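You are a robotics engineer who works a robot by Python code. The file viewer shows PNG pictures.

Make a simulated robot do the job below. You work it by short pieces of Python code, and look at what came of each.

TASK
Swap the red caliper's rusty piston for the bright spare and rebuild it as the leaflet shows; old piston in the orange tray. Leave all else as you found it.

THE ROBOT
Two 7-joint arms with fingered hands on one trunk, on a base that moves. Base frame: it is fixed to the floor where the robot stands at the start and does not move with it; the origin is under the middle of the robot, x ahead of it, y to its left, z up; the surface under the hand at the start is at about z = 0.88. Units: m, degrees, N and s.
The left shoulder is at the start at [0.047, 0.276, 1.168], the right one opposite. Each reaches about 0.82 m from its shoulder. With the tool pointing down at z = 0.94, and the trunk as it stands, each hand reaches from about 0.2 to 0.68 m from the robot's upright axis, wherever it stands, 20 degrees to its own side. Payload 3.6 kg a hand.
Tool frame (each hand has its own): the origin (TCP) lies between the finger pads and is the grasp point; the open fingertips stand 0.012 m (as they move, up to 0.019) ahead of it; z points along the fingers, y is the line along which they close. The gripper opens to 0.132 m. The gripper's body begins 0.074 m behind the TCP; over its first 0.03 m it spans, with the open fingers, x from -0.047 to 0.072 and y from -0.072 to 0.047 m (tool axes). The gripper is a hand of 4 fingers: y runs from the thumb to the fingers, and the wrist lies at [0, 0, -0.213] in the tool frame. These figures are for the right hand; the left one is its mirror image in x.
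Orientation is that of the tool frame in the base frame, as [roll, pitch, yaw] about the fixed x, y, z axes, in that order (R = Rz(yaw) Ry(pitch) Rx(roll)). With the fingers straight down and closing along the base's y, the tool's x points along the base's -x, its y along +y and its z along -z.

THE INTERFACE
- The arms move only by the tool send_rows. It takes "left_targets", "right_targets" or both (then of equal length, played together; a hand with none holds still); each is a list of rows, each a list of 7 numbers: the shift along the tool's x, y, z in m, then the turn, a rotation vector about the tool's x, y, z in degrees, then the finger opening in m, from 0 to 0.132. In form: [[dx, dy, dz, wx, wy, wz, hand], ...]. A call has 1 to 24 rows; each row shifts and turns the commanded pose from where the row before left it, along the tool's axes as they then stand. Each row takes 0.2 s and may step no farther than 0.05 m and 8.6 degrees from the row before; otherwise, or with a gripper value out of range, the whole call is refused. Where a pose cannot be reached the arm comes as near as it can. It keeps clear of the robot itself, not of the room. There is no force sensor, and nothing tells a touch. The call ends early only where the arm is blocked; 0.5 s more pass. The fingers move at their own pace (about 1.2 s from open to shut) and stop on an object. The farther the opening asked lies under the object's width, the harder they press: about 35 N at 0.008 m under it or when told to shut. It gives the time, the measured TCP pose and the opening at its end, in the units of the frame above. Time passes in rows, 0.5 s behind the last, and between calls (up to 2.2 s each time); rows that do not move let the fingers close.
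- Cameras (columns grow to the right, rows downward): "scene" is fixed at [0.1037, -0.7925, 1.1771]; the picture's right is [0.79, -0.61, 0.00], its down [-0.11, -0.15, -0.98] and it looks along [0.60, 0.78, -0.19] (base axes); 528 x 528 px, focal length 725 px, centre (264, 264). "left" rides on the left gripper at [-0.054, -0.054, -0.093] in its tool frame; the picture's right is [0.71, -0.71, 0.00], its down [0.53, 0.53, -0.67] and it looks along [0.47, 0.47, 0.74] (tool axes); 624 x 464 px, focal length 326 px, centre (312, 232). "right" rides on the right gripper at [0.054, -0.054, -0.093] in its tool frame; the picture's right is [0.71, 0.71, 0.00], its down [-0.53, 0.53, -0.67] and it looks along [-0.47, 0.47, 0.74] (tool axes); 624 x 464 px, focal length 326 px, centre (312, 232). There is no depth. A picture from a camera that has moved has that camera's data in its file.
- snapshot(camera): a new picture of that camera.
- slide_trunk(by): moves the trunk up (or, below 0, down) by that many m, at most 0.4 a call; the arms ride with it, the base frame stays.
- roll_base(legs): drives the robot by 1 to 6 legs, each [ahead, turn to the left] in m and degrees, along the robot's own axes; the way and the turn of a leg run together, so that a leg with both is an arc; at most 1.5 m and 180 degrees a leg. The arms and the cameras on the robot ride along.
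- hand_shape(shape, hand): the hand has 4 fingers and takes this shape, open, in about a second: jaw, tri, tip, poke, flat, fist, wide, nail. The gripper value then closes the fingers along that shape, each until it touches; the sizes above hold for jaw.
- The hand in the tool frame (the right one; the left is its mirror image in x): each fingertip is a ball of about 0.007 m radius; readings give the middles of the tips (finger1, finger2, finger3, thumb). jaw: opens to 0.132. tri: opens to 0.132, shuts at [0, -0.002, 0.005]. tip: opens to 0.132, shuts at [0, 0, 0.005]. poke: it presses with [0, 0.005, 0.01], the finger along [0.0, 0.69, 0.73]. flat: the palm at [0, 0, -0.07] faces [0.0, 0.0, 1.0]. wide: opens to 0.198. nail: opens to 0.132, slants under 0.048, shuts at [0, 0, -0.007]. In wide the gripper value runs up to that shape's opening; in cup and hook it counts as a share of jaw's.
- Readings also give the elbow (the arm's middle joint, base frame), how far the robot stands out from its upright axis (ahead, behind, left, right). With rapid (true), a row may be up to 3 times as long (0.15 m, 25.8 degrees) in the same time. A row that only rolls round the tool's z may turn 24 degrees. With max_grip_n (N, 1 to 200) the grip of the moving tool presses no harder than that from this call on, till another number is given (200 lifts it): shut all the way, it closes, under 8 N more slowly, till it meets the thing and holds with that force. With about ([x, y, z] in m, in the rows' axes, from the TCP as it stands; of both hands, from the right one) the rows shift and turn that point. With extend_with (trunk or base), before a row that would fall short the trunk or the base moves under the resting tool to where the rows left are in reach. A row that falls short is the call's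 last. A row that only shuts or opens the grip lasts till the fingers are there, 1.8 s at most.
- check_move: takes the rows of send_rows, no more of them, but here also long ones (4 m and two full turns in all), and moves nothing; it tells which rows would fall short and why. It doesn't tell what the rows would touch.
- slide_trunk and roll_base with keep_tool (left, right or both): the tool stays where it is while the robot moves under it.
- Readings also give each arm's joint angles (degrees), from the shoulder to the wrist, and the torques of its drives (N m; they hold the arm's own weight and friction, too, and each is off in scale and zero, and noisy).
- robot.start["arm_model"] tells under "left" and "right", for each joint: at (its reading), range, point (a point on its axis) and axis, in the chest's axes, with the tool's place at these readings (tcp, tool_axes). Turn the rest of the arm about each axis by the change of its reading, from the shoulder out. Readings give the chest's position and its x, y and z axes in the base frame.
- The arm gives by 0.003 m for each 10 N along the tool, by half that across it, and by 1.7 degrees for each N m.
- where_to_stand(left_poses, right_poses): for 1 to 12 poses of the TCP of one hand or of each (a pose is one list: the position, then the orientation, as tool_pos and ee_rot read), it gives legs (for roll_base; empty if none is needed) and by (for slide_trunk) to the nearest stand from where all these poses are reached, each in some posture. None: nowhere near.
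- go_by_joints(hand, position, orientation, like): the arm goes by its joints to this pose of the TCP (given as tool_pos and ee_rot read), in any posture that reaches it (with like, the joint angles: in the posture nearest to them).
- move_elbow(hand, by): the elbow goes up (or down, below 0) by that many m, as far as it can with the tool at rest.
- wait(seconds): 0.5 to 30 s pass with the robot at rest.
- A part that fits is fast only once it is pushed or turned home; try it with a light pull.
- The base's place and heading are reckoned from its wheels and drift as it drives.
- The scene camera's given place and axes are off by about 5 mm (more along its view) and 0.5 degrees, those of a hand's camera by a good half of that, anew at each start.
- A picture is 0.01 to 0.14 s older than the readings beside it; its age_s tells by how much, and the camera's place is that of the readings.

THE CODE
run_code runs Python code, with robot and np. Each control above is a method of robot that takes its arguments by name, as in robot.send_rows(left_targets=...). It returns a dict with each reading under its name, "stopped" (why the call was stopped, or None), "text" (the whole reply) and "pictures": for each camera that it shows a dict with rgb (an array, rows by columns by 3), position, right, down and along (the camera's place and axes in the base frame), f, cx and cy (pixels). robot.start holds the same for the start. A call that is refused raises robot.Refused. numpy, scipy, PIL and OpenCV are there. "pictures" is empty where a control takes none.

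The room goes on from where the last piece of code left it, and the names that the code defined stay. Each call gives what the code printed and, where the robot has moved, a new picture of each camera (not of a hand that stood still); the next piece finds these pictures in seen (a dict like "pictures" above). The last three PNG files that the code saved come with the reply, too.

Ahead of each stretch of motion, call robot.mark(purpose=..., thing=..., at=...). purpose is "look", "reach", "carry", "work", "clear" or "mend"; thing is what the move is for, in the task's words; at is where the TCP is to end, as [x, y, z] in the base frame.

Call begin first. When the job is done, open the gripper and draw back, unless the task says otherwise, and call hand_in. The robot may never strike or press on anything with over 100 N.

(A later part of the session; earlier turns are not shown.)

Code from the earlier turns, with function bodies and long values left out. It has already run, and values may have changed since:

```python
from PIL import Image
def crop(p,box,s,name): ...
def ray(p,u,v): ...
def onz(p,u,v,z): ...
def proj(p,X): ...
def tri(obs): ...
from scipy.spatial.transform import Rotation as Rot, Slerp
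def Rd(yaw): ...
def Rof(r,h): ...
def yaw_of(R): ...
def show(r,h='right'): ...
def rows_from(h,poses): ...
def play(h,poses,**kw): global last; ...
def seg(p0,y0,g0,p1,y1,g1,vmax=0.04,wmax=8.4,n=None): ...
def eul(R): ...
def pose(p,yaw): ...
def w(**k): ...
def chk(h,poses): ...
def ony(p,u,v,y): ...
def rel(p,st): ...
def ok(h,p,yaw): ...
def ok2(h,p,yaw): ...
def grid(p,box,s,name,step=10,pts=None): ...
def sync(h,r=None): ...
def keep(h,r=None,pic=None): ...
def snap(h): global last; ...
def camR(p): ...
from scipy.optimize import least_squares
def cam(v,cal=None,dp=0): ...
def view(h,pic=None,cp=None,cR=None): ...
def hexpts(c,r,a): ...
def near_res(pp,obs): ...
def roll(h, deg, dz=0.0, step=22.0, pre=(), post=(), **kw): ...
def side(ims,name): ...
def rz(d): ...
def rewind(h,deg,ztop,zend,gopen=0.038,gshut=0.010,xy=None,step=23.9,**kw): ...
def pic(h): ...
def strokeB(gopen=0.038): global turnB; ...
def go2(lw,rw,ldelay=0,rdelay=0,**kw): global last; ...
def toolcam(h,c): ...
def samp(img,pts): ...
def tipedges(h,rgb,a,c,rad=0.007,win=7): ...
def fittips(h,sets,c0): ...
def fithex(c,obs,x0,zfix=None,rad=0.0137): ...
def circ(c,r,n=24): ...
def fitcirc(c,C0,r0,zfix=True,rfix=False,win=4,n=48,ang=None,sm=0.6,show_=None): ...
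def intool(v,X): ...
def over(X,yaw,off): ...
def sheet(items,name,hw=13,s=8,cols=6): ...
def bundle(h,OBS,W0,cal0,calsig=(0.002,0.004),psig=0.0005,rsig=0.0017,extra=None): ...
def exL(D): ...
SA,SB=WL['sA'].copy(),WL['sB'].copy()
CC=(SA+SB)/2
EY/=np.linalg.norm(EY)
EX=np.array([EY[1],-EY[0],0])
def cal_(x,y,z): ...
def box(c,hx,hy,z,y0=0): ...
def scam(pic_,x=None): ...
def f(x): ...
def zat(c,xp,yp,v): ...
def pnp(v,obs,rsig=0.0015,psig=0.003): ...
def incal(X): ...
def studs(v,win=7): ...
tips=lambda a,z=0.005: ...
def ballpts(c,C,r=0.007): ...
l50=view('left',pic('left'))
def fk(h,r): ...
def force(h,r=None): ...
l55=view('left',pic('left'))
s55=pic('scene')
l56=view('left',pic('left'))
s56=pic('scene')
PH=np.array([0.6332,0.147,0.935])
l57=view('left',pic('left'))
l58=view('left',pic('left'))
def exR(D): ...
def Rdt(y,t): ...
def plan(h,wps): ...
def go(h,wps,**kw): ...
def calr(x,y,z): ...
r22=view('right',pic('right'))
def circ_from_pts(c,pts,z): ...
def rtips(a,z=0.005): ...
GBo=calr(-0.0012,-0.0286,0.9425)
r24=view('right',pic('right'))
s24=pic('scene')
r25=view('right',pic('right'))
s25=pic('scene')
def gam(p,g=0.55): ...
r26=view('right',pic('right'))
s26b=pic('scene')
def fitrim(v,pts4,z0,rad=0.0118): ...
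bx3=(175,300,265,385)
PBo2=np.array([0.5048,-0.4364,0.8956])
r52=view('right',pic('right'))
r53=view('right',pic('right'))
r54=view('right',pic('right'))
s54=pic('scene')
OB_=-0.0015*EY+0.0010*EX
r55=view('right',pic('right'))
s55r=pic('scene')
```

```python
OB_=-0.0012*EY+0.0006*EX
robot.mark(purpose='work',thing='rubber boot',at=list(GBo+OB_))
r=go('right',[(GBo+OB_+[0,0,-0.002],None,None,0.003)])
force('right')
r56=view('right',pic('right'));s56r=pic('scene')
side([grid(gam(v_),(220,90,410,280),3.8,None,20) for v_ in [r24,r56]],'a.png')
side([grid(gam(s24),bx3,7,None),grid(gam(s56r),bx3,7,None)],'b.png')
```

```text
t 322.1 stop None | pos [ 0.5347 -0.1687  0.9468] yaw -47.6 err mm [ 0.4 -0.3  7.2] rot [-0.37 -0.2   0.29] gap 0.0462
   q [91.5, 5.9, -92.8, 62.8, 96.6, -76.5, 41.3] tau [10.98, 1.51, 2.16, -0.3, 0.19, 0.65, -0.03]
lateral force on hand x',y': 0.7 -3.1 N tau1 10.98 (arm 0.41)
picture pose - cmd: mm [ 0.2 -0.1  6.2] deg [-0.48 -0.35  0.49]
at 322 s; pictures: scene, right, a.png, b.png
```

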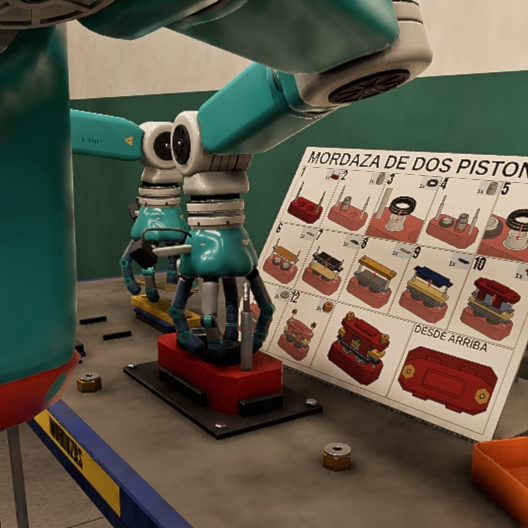

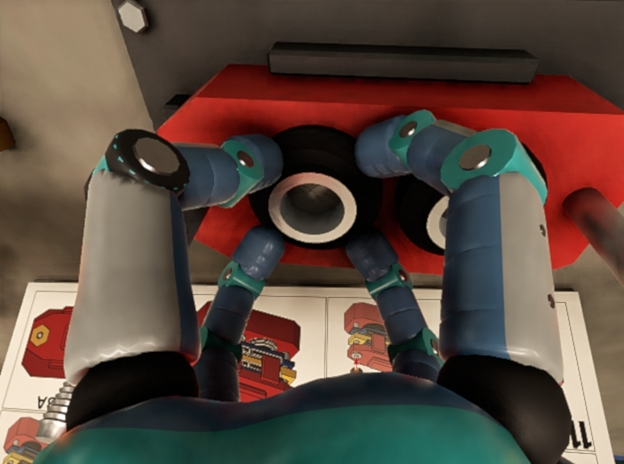

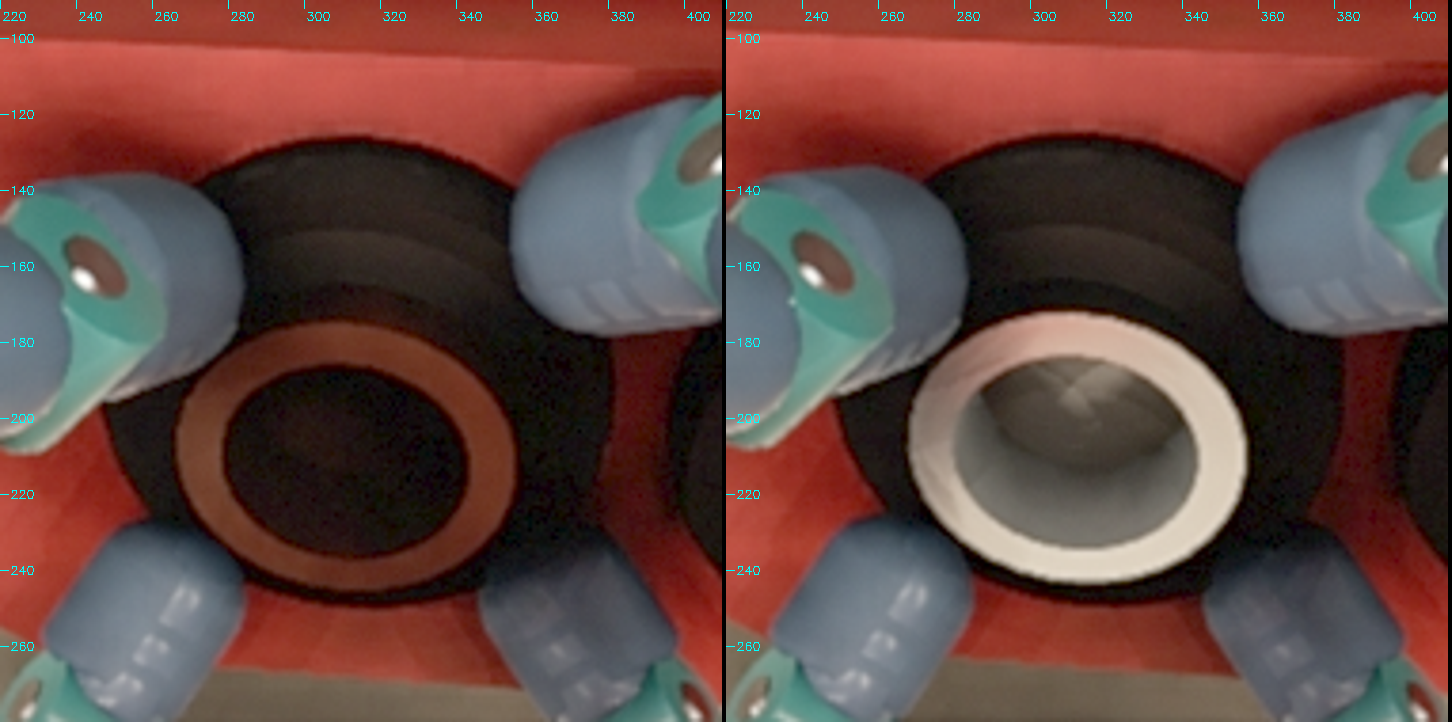

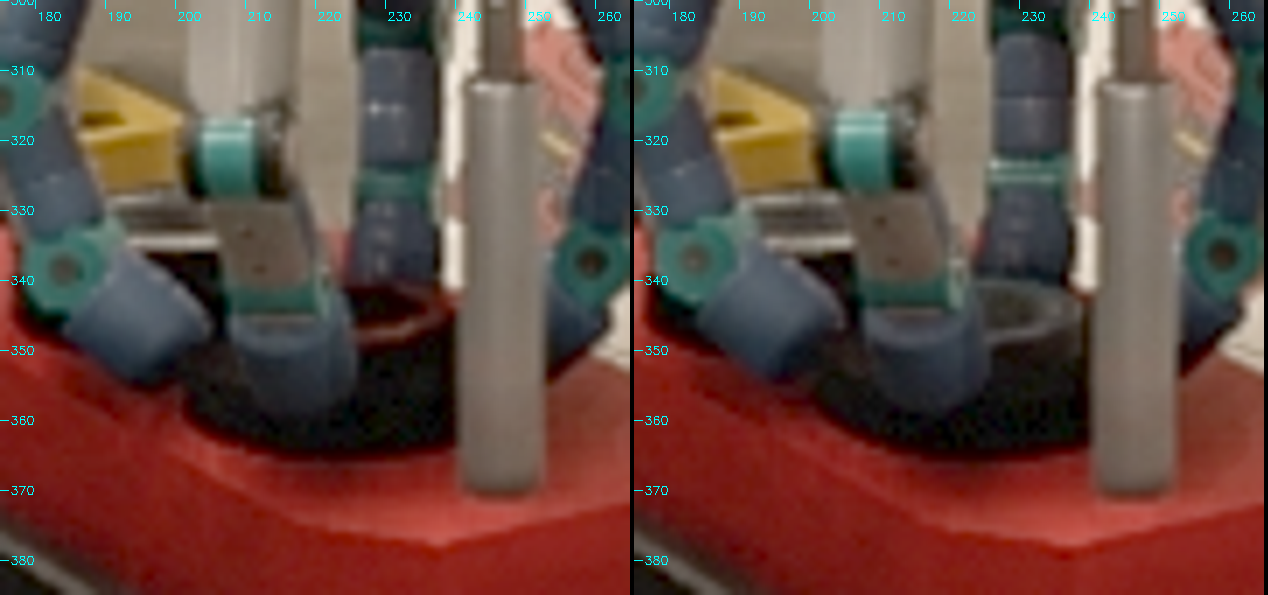

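```python
RW=np.array([0.55,-0.43,1.11])
robot.mark(purpose='clear',thing='rubber boot',at=list(RW))
r=go('right',[(GBo+OB_+[0,0,0.003],None,None,0.005),(None,None,0.064),(None,None,0.064),(GBo+[0.0013,0.0018,0.0357],None,None,0.02)])
r57=view('right',pic('right'))
r=go('right',[(np.r_[GBo[:2],1.055],None,None,0.035),([0.54,-0.25,1.085],-20,None,0.045,-2.5),(RW,45,None,0.045,0)])
r58=view('right',pic('right'));s58=pic('scene')
side([grid(gam(v_),(220,70,480,280),2.8,None,20) for v_ in [r22,r57]],'a.png')
side([grid(gam(s58),bx3,7,None)],'b.png')
```

```text
t 324.4 stop None | pos [ 0.5352 -0.1657  0.9784] yaw -47.5 err mm [ 0.1 -0.3  1.1] rot [ 0.05 -0.22  0.41] gap 0.0638
   q [94.1, 7.6, -90.2, 64.9, 97.9, -79.0, 41.9] tau [16.16, 3.95, 4.79, -0.93, -0.03, -0.1, -0.03]
picture pose - cmd: mm [-0.9  0.1 -0.4] deg [-0.04 -0.2   0.45]
t 327.9 stop None | pos [ 0.5508 -0.4299  1.1101] yaw 45.4 err mm [0.8 0.1 0.1] rot [0.07 0.07 0.4 ] gap 0.0638
   q [90.7, 63.5, -76.3, 112.7, 102.3, -86.7, -57.5] tau [13.31, 2.69, 5.43, -0.84, -0.13, -0.11, -0.01]
picture pose - cmd: mm [ 0.5 -1.1 -0.2] deg [0.19 0.12 0.4 ]
at 328 s; pictures: scene, right, a.png, b.png
```

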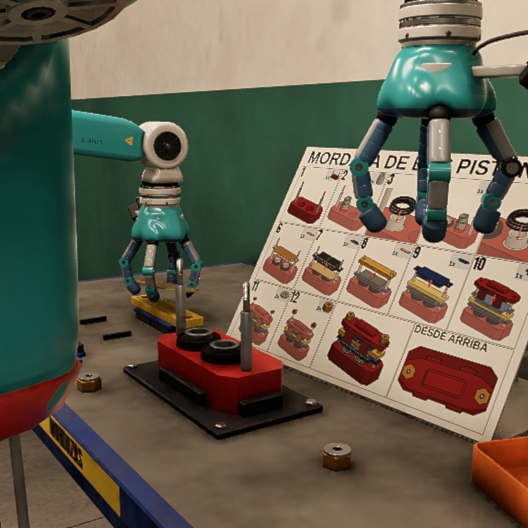

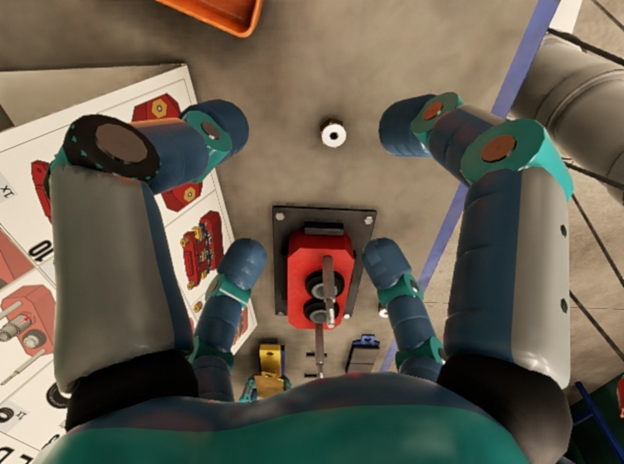

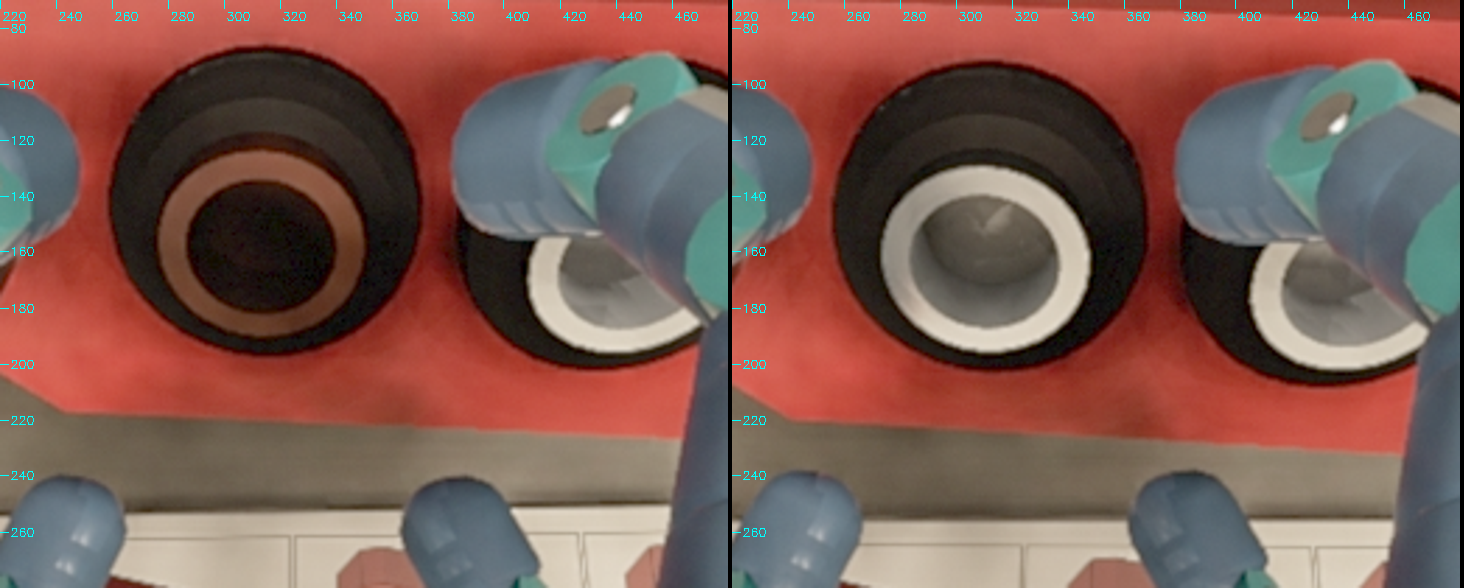

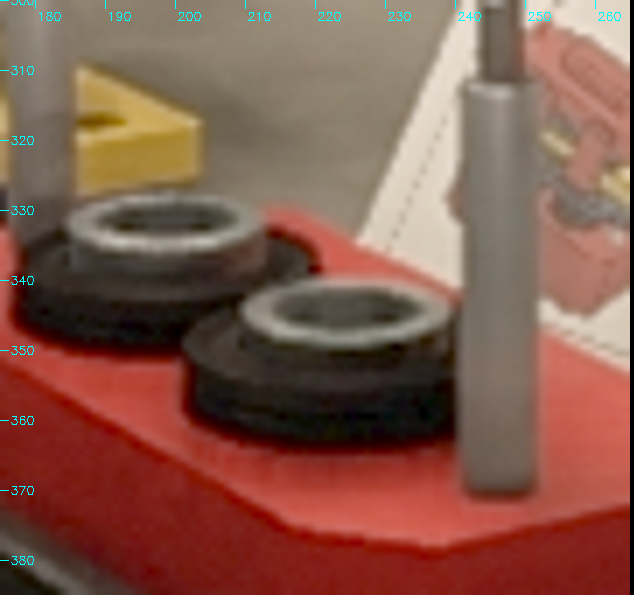

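```python
l59=view('left',pic('left'))
for nm_ in ['l54','l55','l56','l57','l58']:
    v_=globals()[nm_];d_=v_['cp']-CC if len(CC)==3 else None
    print(nm_,v_['cp'].round(4),((v_['cp']-cal_(0,0,0))@EX).round(4),((v_['cp']-cal_(0,0,0))@EY).round(4))
Image.fromarray(np.concatenate([np.concatenate([gam(l55,0.7)['rgb'],gam(l56,0.7)['rgb']],1),np.concatenate([gam(l57,0.7)['rgb'],gam(l59,0.7)['rgb']],1)],0)).save('a.png')
print(np.abs(l59['rgb'].astype(int)-l58['rgb']).mean())
bs=(140,240,280,390)
side([grid(gam(s55),bs,5,None,20),grid(gam(s56),bs,5,None,20)],'b.png')
```

```text
picture pose - cmd: mm [-0.   2.  -0.5] deg [ 0.13 -0.05  0.04]
l54 [ 0.5367 -0.128   0.9782] -0.0022 0.012
l55 [ 0.5371 -0.1275  0.9482] -0.0018 0.0125
l56 [ 0.5375 -0.1277  1.0002] -0.0014 0.0123
l57 [ 0.5375 -0.1277  1.0482] -0.0014 0.0123
l58 [0.6332 0.147  0.935 ] 0.0797 0.2917
7.823178004347185
at 328 s; pictures: a.png, b.png
```

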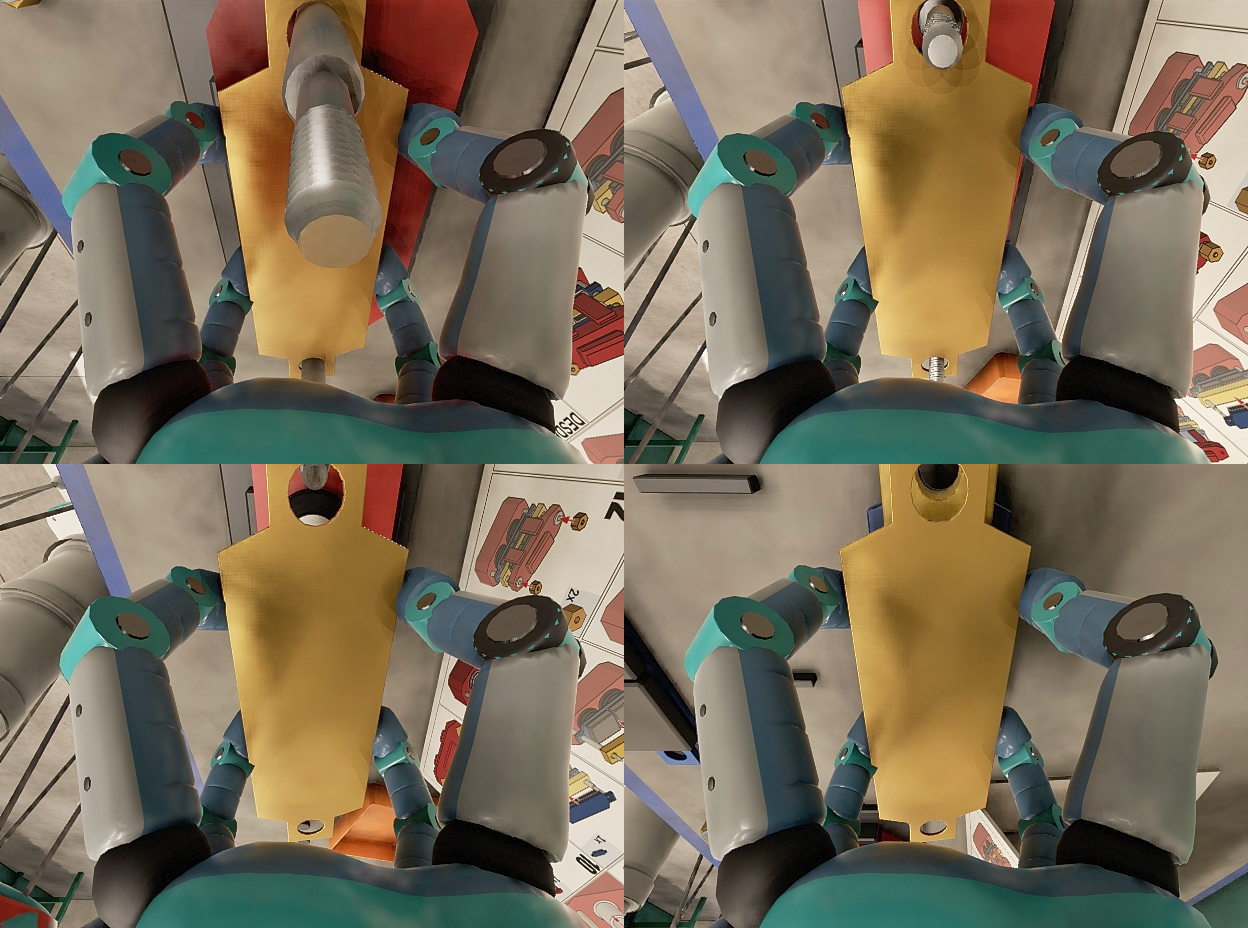

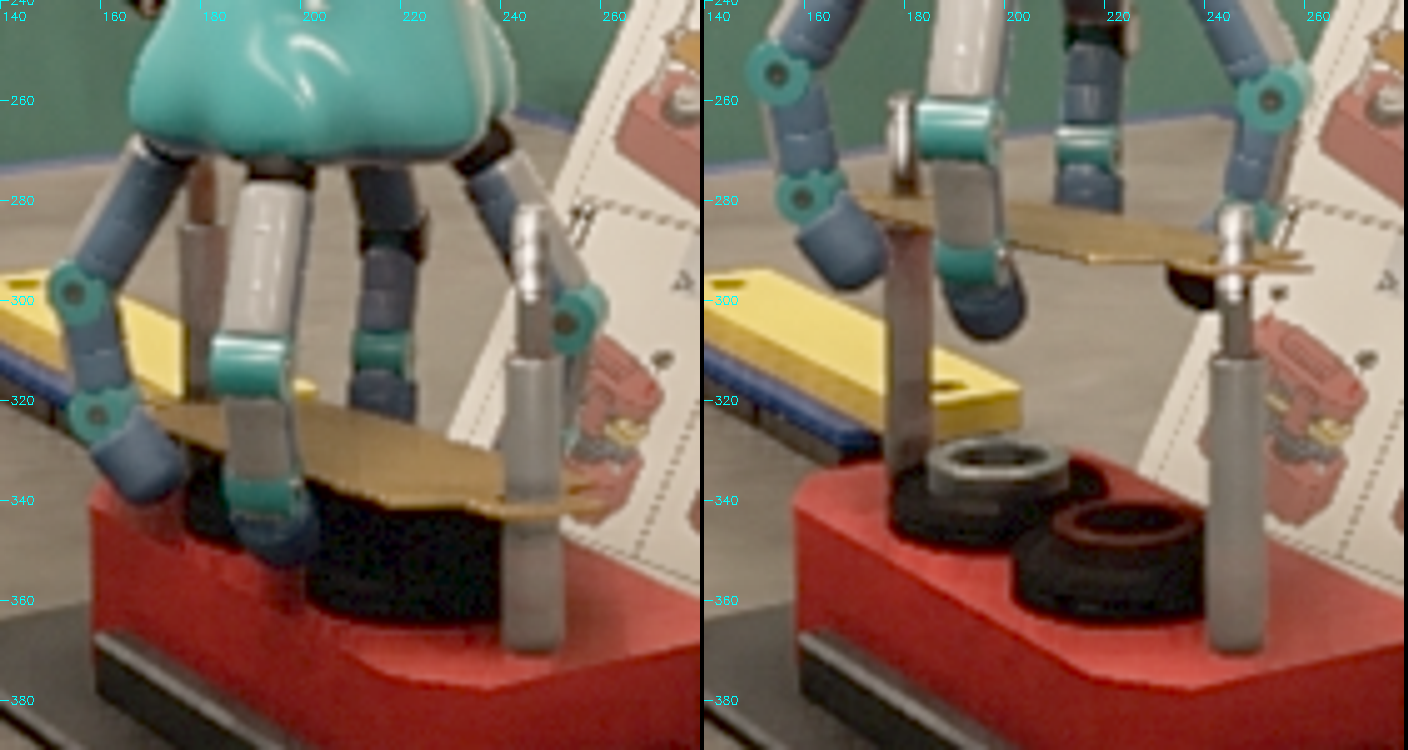

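```python
GSh=cal_(-0.0014,0.0123,0.9482)
robot.mark(purpose='carry',thing='copper shim',at=list(GSh))
r=go('left',[(PH+[-0.003,-0.012,0.025],None,None,0.015),([0.60,0.06,1.035],None,None,0.03),([0.565,-0.04,1.056],None,None,0.03),(np.r_[GSh[:2],1.052]+[0.004,0.012,0],None,None,0.025),(np.r_[GSh[:2],1.0482],None,None,0.008)])
l60=view('left',pic('left'));s60=pic('scene')
side([grid(gam(v_,0.7),(260,0,380,100),6,None,20) for v_ in [l57,l60]],'a.png')
side([grid(gam(v_,0.7),(260,320,380,400),6,None,20) for v_ in [l57,l60]],'b.png')
```

```text
t 331.5 stop None | pos [ 0.5377 -0.128   1.0451] yaw 132.0 err mm [ 0.2 -0.3 -3.1] rot [ 0.28 -0.01 -0.  ] gap 0.0682
   q [77.4, 32.7, -63.1, 92.8, -97.3, 97.1, 105.0] tau [15.76, 2.72, 5.56, 2.29, -0.09, -0.08, -0.03]
picture pose - cmd: mm [-0.8  1.1 -3.4] deg [-0.01 -0.03 -0.01]
at 331 s; pictures: scene, left, a.png, b.png
```

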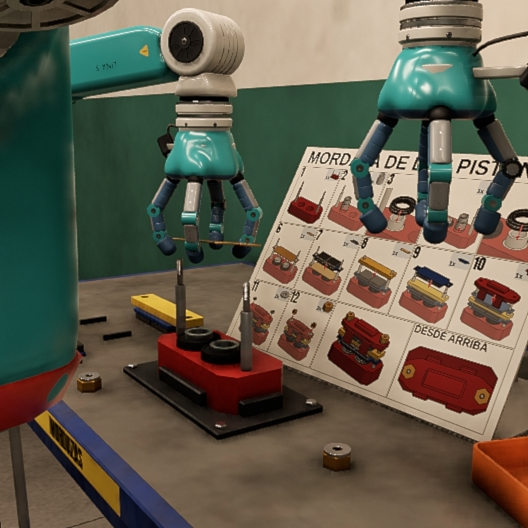

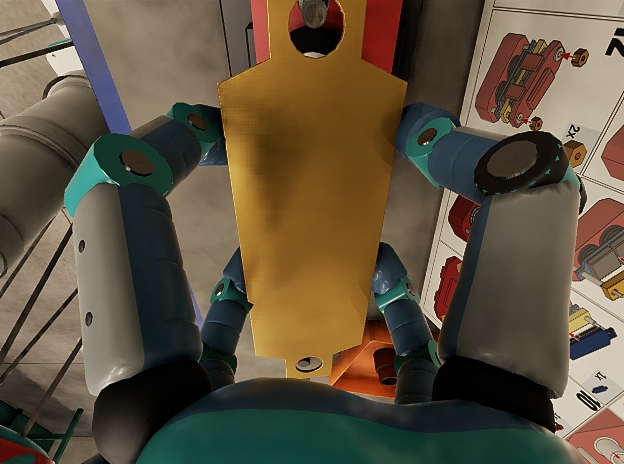

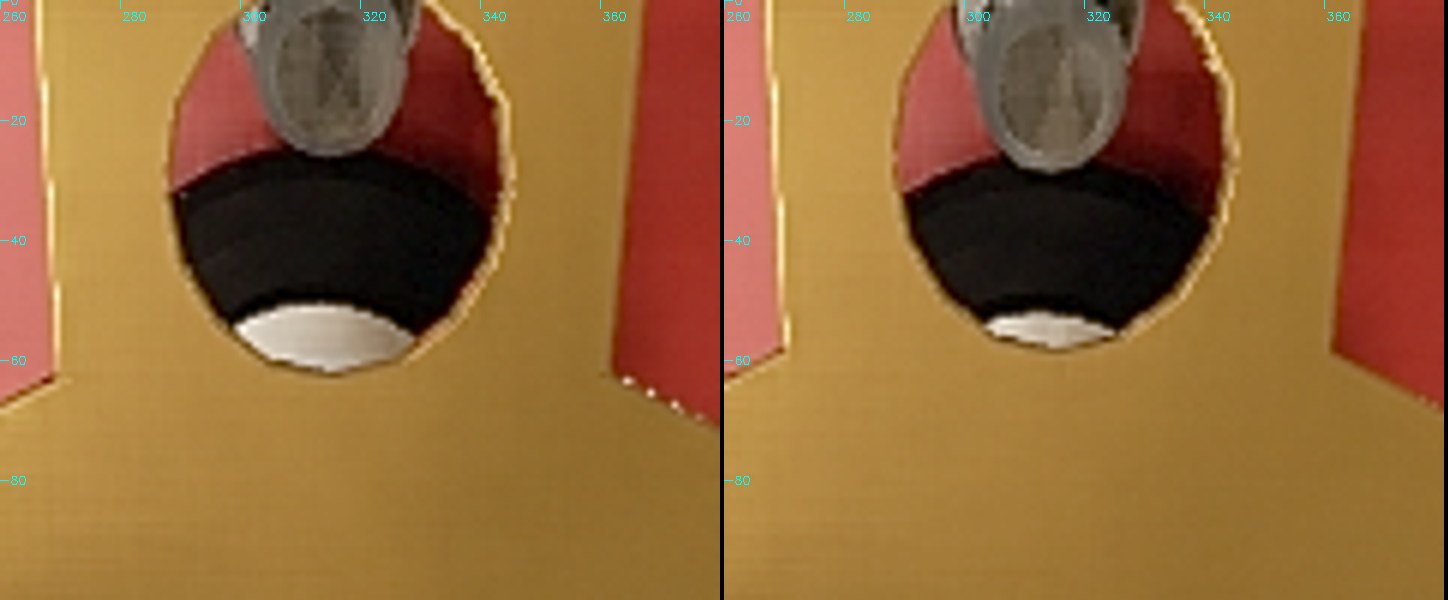

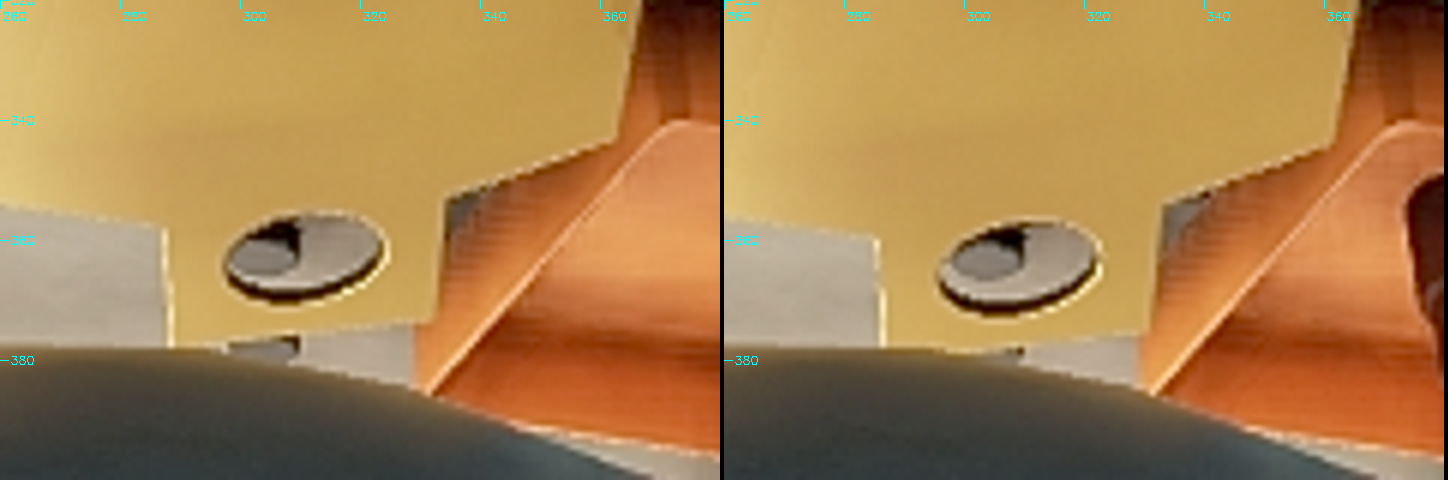

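```python
GSh=cal_(-0.0014,0.0113,0.9482)
robot.mark(purpose='carry',thing='copper shim',at=list(GSh))
r=go('left',[(np.r_[GSh[:2],1.025],None,None,0.008),(np.r_[GSh[:2],1.002],None,None,0.005)])
l61=view('left',pic('left'));s61=pic('scene')
side([grid(gam(v_,0.7),(260,0,380,100),6,None,20) for v_ in [l56,l61]],'a.png')
side([grid(gam(v_,0.7),(260,320,380,400),6,None,20) for v_ in [l56,l61]],'b.png')
bs2=(160,255,270,320)
side([grid(gam(s56),bs2,7,None,20),grid(gam(s61),bs2,7,None,20)],'c.png')
```

```text
t 333.5 stop None | pos [ 0.5396 -0.1308  0.9988] yaw 132.0 err mm [ 2.2 -2.1 -3.2] rot [ 0.22  0.06 -0.  ] gap 0.0686
   q [73.7, 31.2, -66.1, 91.5, -101.3, 93.1, 104.2] tau [15.73, 3.05, 5.84, 3.13, -0.06, -0.04, 0.06]
picture pose - cmd: mm [-0.3 -0.  -2.3] deg [-0.    0.07  0.09]
at 333 s; pictures: scene, left, a.png, b.png, c.png
```

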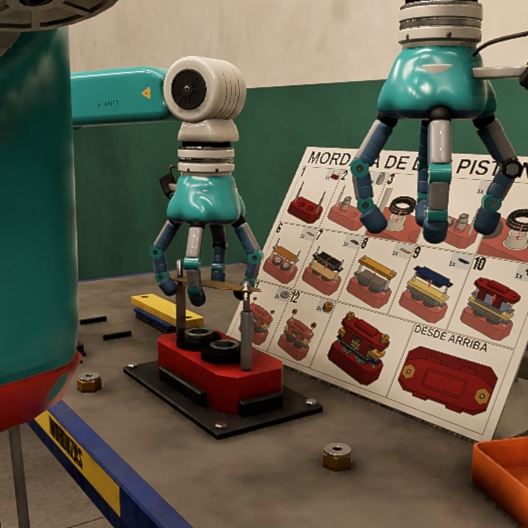

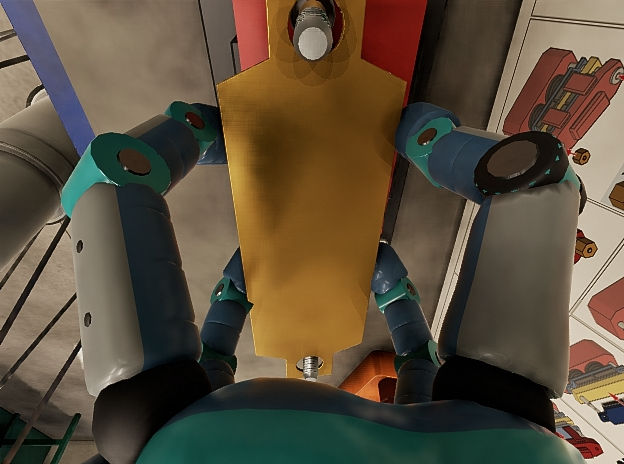

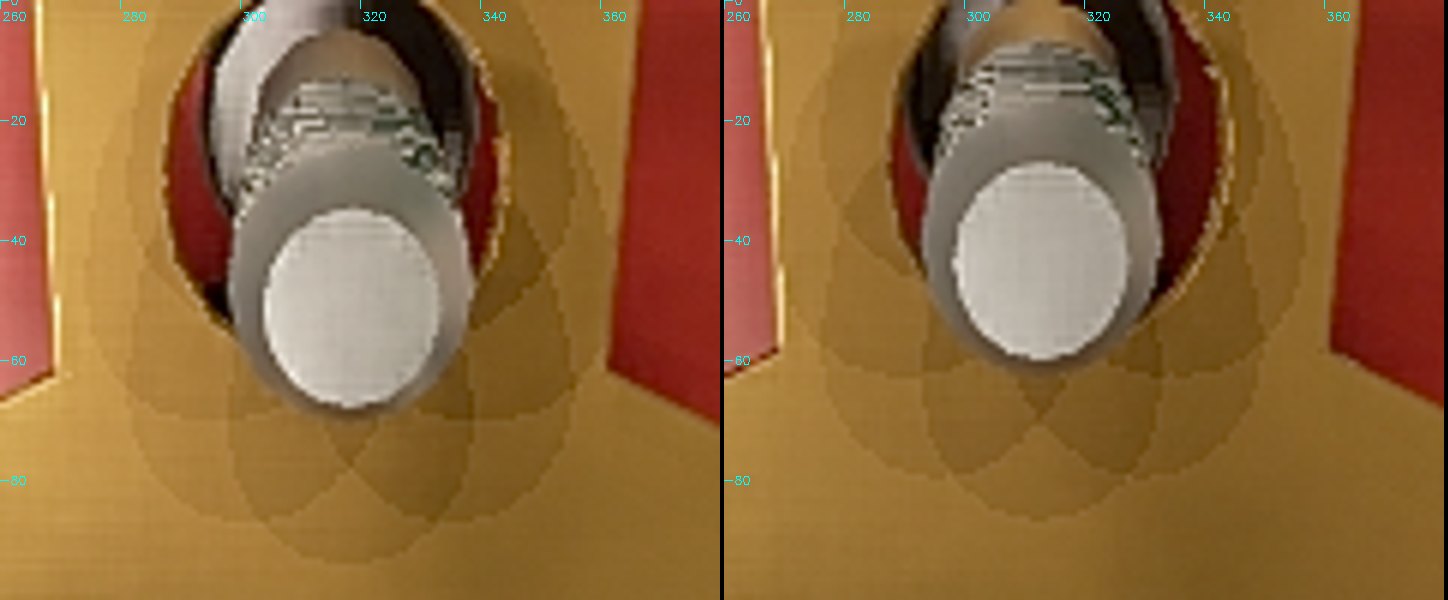

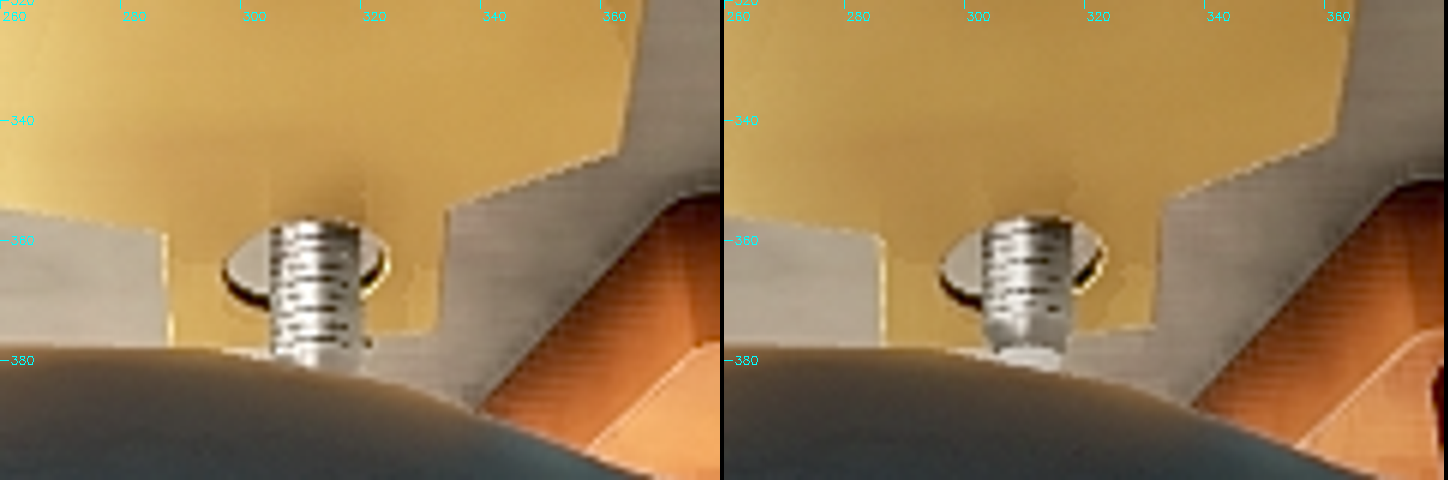

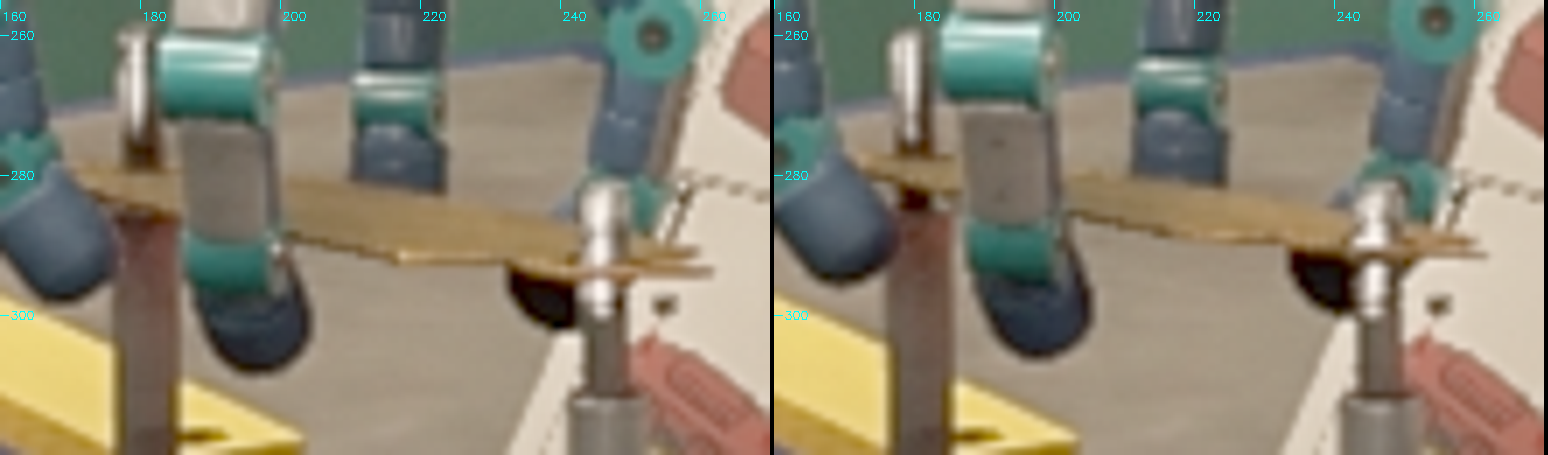

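```python
GSh=cal_(-0.0016,0.0116,0.9482)
r=go('left',[(np.r_[GSh[:2],0.999],132.6,None,0.003),(np.r_[GSh[:2],0.975],None,None,0.003)])
force('left')
l62=view('left',pic('left'));s62=pic('scene')
side([grid(gam(s62),(140,250,280,380),6,None,20)],'c.png')
```

```text
t 335.8 stop None | pos [ 0.5381 -0.1283  0.9725] yaw 132.6 err mm [ 0.9  0.1 -2.5] rot [0.15 0.14 0.  ] gap 0.068
   q [71.5, 30.5, -67.8, 90.4, -103.5, 90.8, 103.9] tau [15.71, 2.6, 5.92, 3.5, -0.07, 0.03, 0.07]
lateral force on hand x',y': -0.2 -0.3 N tau1 15.71 (arm 0.41)
picture pose - cmd: mm [ 0.2 -0.  -2.9] deg [ 0.13  0.11 -0.02]
at 336 s; pictures: scene, left, c.png
```

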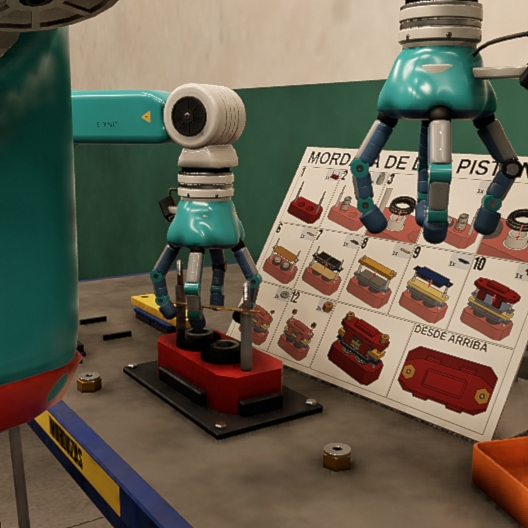

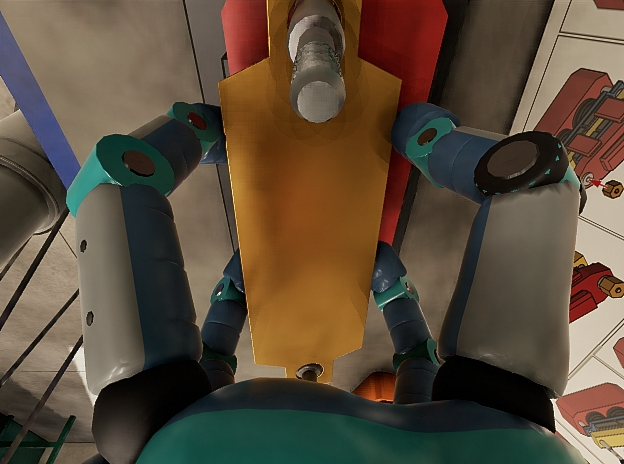

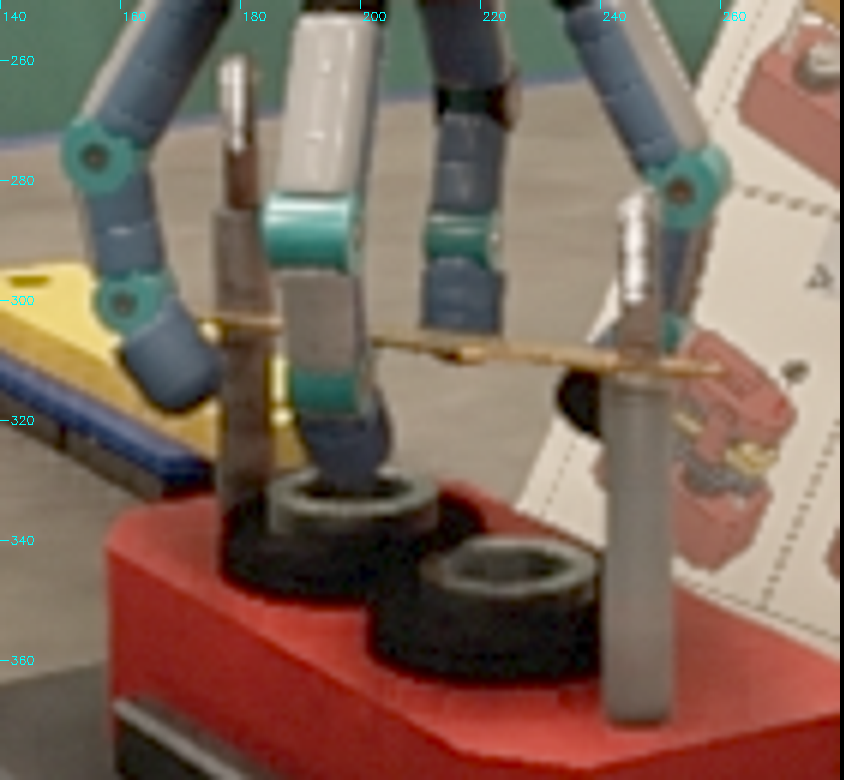

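```python
side([grid(gam(l62,0.7),(275,340,345,395),12,None,10),grid(gam(s62,0.6),(228,295,268,325),18,None,10)],'a.png')
side([grid(gam(l62,0.7),(260,0,380,130),6,None,20),grid(gam(r58,0.7) if False else gam(pic('right'),0.7),(280,230,370,340),7,None,20)],'b.png')
```

```text
at 336 s; pictures: a.png, b.png
```

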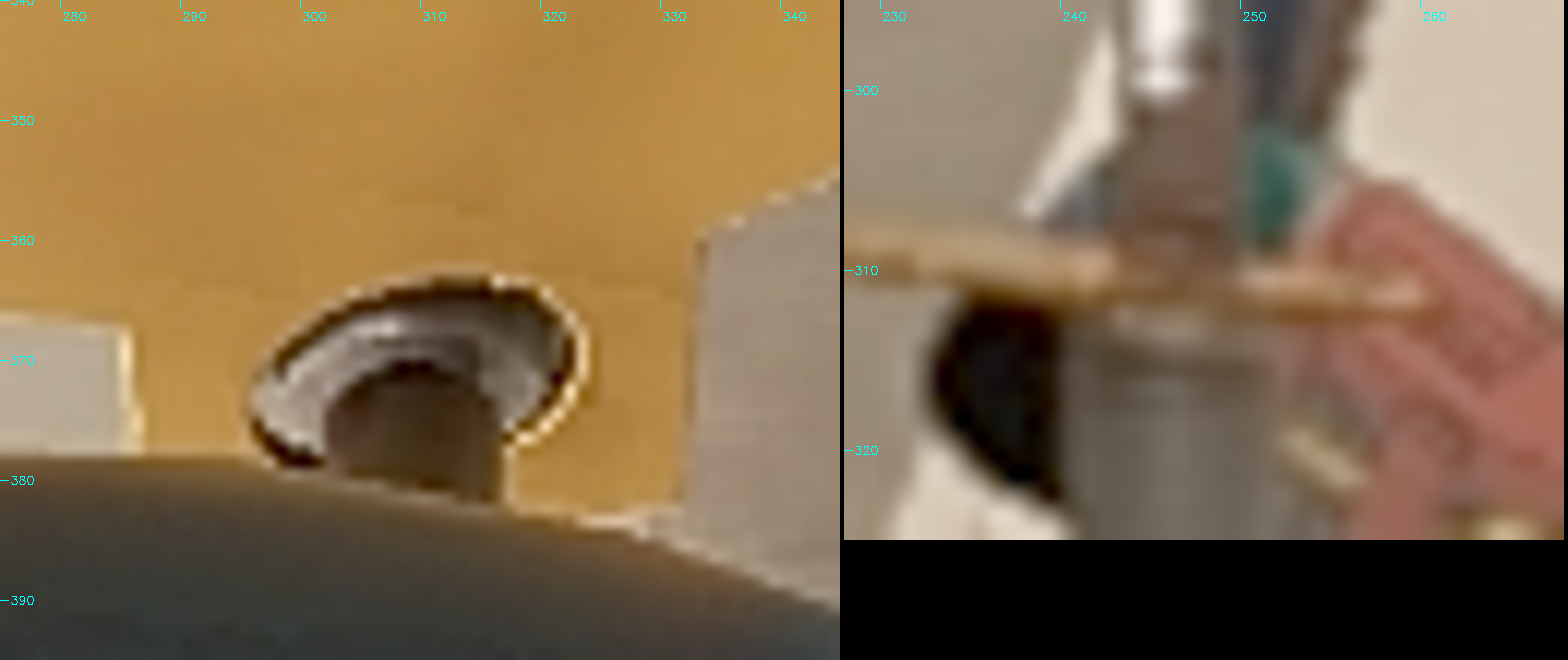

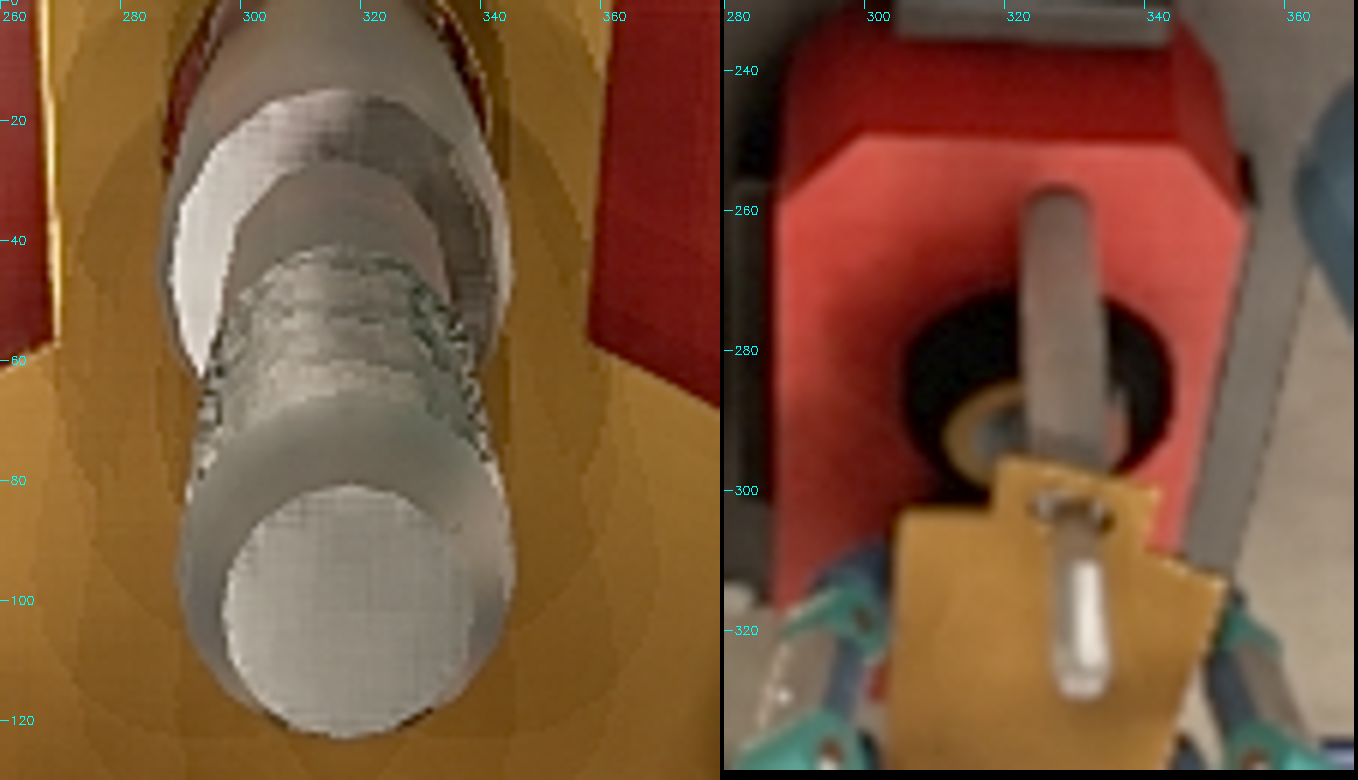

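```python
for nm_ in ['l50','l51','l52','l53']:
    v_=globals()[nm_];print(nm_,incal(v_['cp']))
side([grid(gam(l50,0.7),(200,0,430,400),2.4,None,20),grid(gam(l62,0.7),(200,0,430,400),2.4,None,20)],'a.png')
```

```text
l50 [-8.00e-04  1.30e-02  9.75e-01]
l51 [-0.0018  0.0125  0.9482]
l52 [-0.0018  0.0125  0.9482]
l53 [-0.0022  0.0135  0.9642]
at 336 s; pictures: a.png
```

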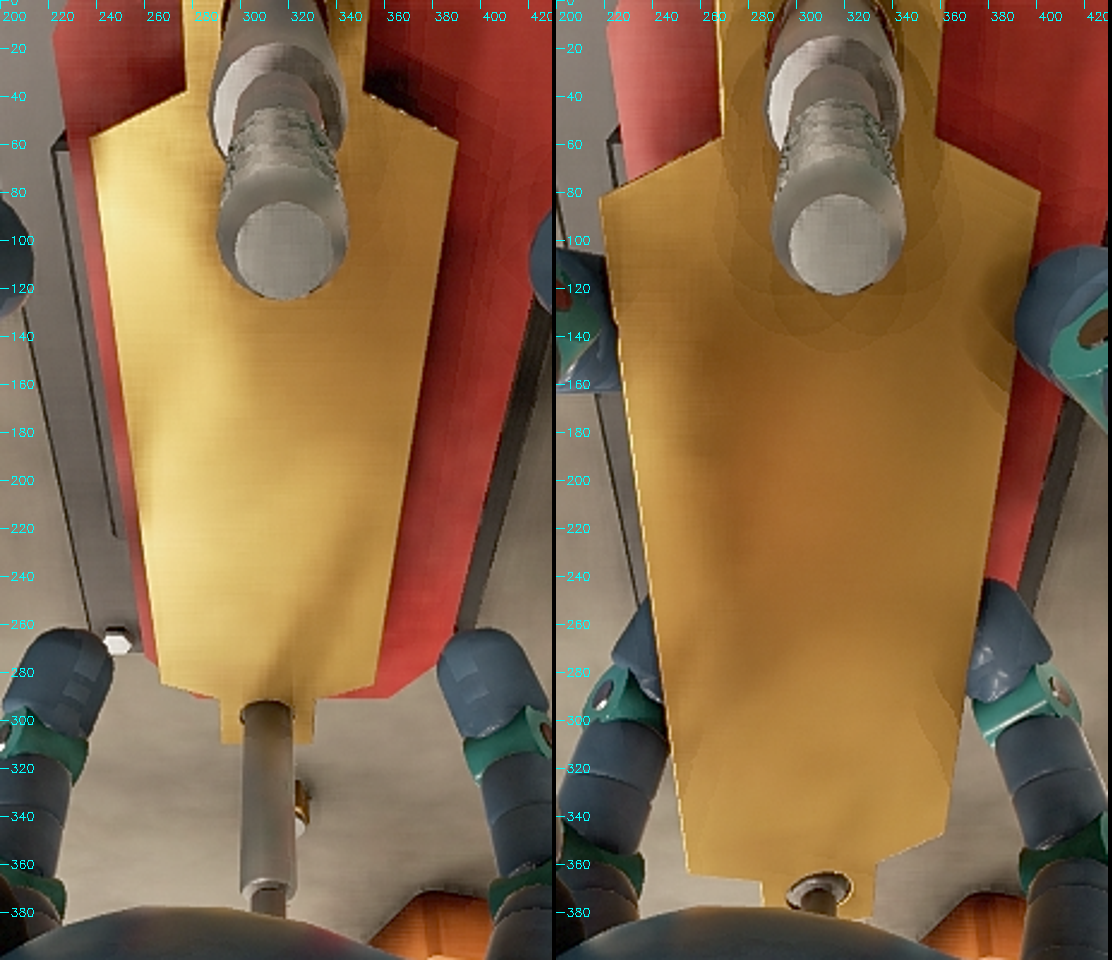

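```python
def studobs(v,tipB,shA=None): 
    return [(np.r_[SB[:2],1.0223],np.array(tipB))]+([] if shA is None else [(np.r_[SA[:2],0.9927],np.array(shA))])
v50=pnp(l50,studobs(l50,(317.5,104.3),(311.5,372)))
c50=cam(v50)
uv50=[(237.5,57),(390.7,59),(267,284.3),(356,284.8),(277,37.5),(351.7,37.8),(291.7,291),(331,291)]
M=np.array([incal(onz(c50,*q,0.947)) for q in uv50]);print(M)
v62=pnp(l62,studobs(l62,(317.5,101.7),(309.2,375)))
c62=cam(v62)
uv62=[(218.3,82.5),(401.7,79.5),(255.5,363),(362,346.7),(269,57),(358,57),(285.5,367.2),(333.3,359.3)]
def fitpose(c,M,uv,x0=None):
    Mc=M.copy()
    def W(x):
        Q=Rot.from_rotvec(x[3:]).apply(Mc)+x[:3];return np.array([cal_(*q) for q in Q])
    s=least_squares(lambda x:(proj(c,W(x))-np.array(uv)).ravel(),x0 if x0 is not None else [0,0,0.98,0,0,0],x_scale=[1e-3]*3+[1e-2]*3)
    return s.x,s.fun.round(1)
hw=np.mean(np.abs(M[:4,0]));hl=np.mean(np.abs(M[:4,1]));tw=np.mean(np.abs(M[4:,0]));tl=np.mean(np.abs(M[4:,1]));print(hw,hl,tw,tl)
MS=np.array([[-hw,hl,0],[hw,hl,0],[-hw,-hl,0],[hw,-hl,0],[-tw,tl,0],[tw,tl,0],[-tw,-tl,0],[tw,-tl,0]])
x,res=fitpose(c62,MS,uv62);print(x[:3].round(4),np.degrees(x[3:]).round(1),res)
print('holes',(Rot.from_rotvec(x[3:]).apply([[0,0.0729,0],[0,-0.0729,0]])+x[:3]).round(4))
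```

```text
hand - cmd: x',y',z mm [1.97 0.06 0.09] deg [-0.   -0.01  0.08] res [-0.1 -0.   0.3  0. ]
[[-0.0257  0.0605  0.947 ]
 [ 0.0261  0.0602  0.947 ]
 [-0.0262 -0.0597  0.947 ]
 [ 0.0258 -0.06    0.947 ]
 [-0.012   0.0664  0.947 ]
 [ 0.0124  0.0664  0.947 ]
 [-0.012  -0.0659  0.947 ]
 [ 0.0115 -0.0658  0.947 ]]
hand - cmd: x',y',z mm [ 3.34  0.39 -1.91] deg [ 0.    0.   -0.01] res [ 0.  0. -0. -0.]
0.02595 0.0601 0.011975 0.06612499999999999
[2.000e-04 4.000e-04 9.802e-01] [-8.8 10.4 -0.7] [-0.3  0.2  0.1  0.4 -0.3  0.4 -0.1  0.4  0.6 -0.2 -0.5 -0.4 -0.  -0.6
  0.4 -0.2]
holes [[ 1.000e-04  7.240e-02  9.690e-01]
 [ 3.000e-04 -7.170e-02  9.914e-01]]
at 336 s; pictures: none, as the robot has not moved
```

```python
robot.mark(purpose='mend',thing='copper shim',at=list(cal_(-0.0018,0.0116,0.985)))
r=go('left',[(cal_(-0.0018,0.0116,0.9858),132.9,None,0.003,6.5)])
force('left')
l63=view('left',pic('left'));s63=pic('scene')
side([grid(gam(l63,0.7),(200,0,430,400),2.2,None,20),grid(gam(s63),(140,250,280,380),6,None,20)],'a.png')
side([grid(gam(l63,0.7),(275,330,345,395),10,None,10),grid(gam(s63,0.6),(228,295,268,325),18,None,10)],'b.png')
```

```text
t 337.1 stop None | pos [ 0.54   -0.1291  0.9845] yaw 133.2 err mm [ 3.  -0.7 -1.3] rot [-0.07 -0.09  0.11] gap 0.0684
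   q [74.9, 28.0, -70.0, 89.3, -104.4, 95.3, 106.8] tau [15.86, 2.54, 5.23, 2.9, -0.13, 0.08, 0.0]
lateral force on hand x',y': -0.4 -0.6 N tau1 15.86 (arm 0.41)
picture pose - cmd: mm [ 1.8  0.5 -2.1] deg [-0.16 -0.08  0.08]
at 337 s; pictures: scene, left, a.png, b.png
```

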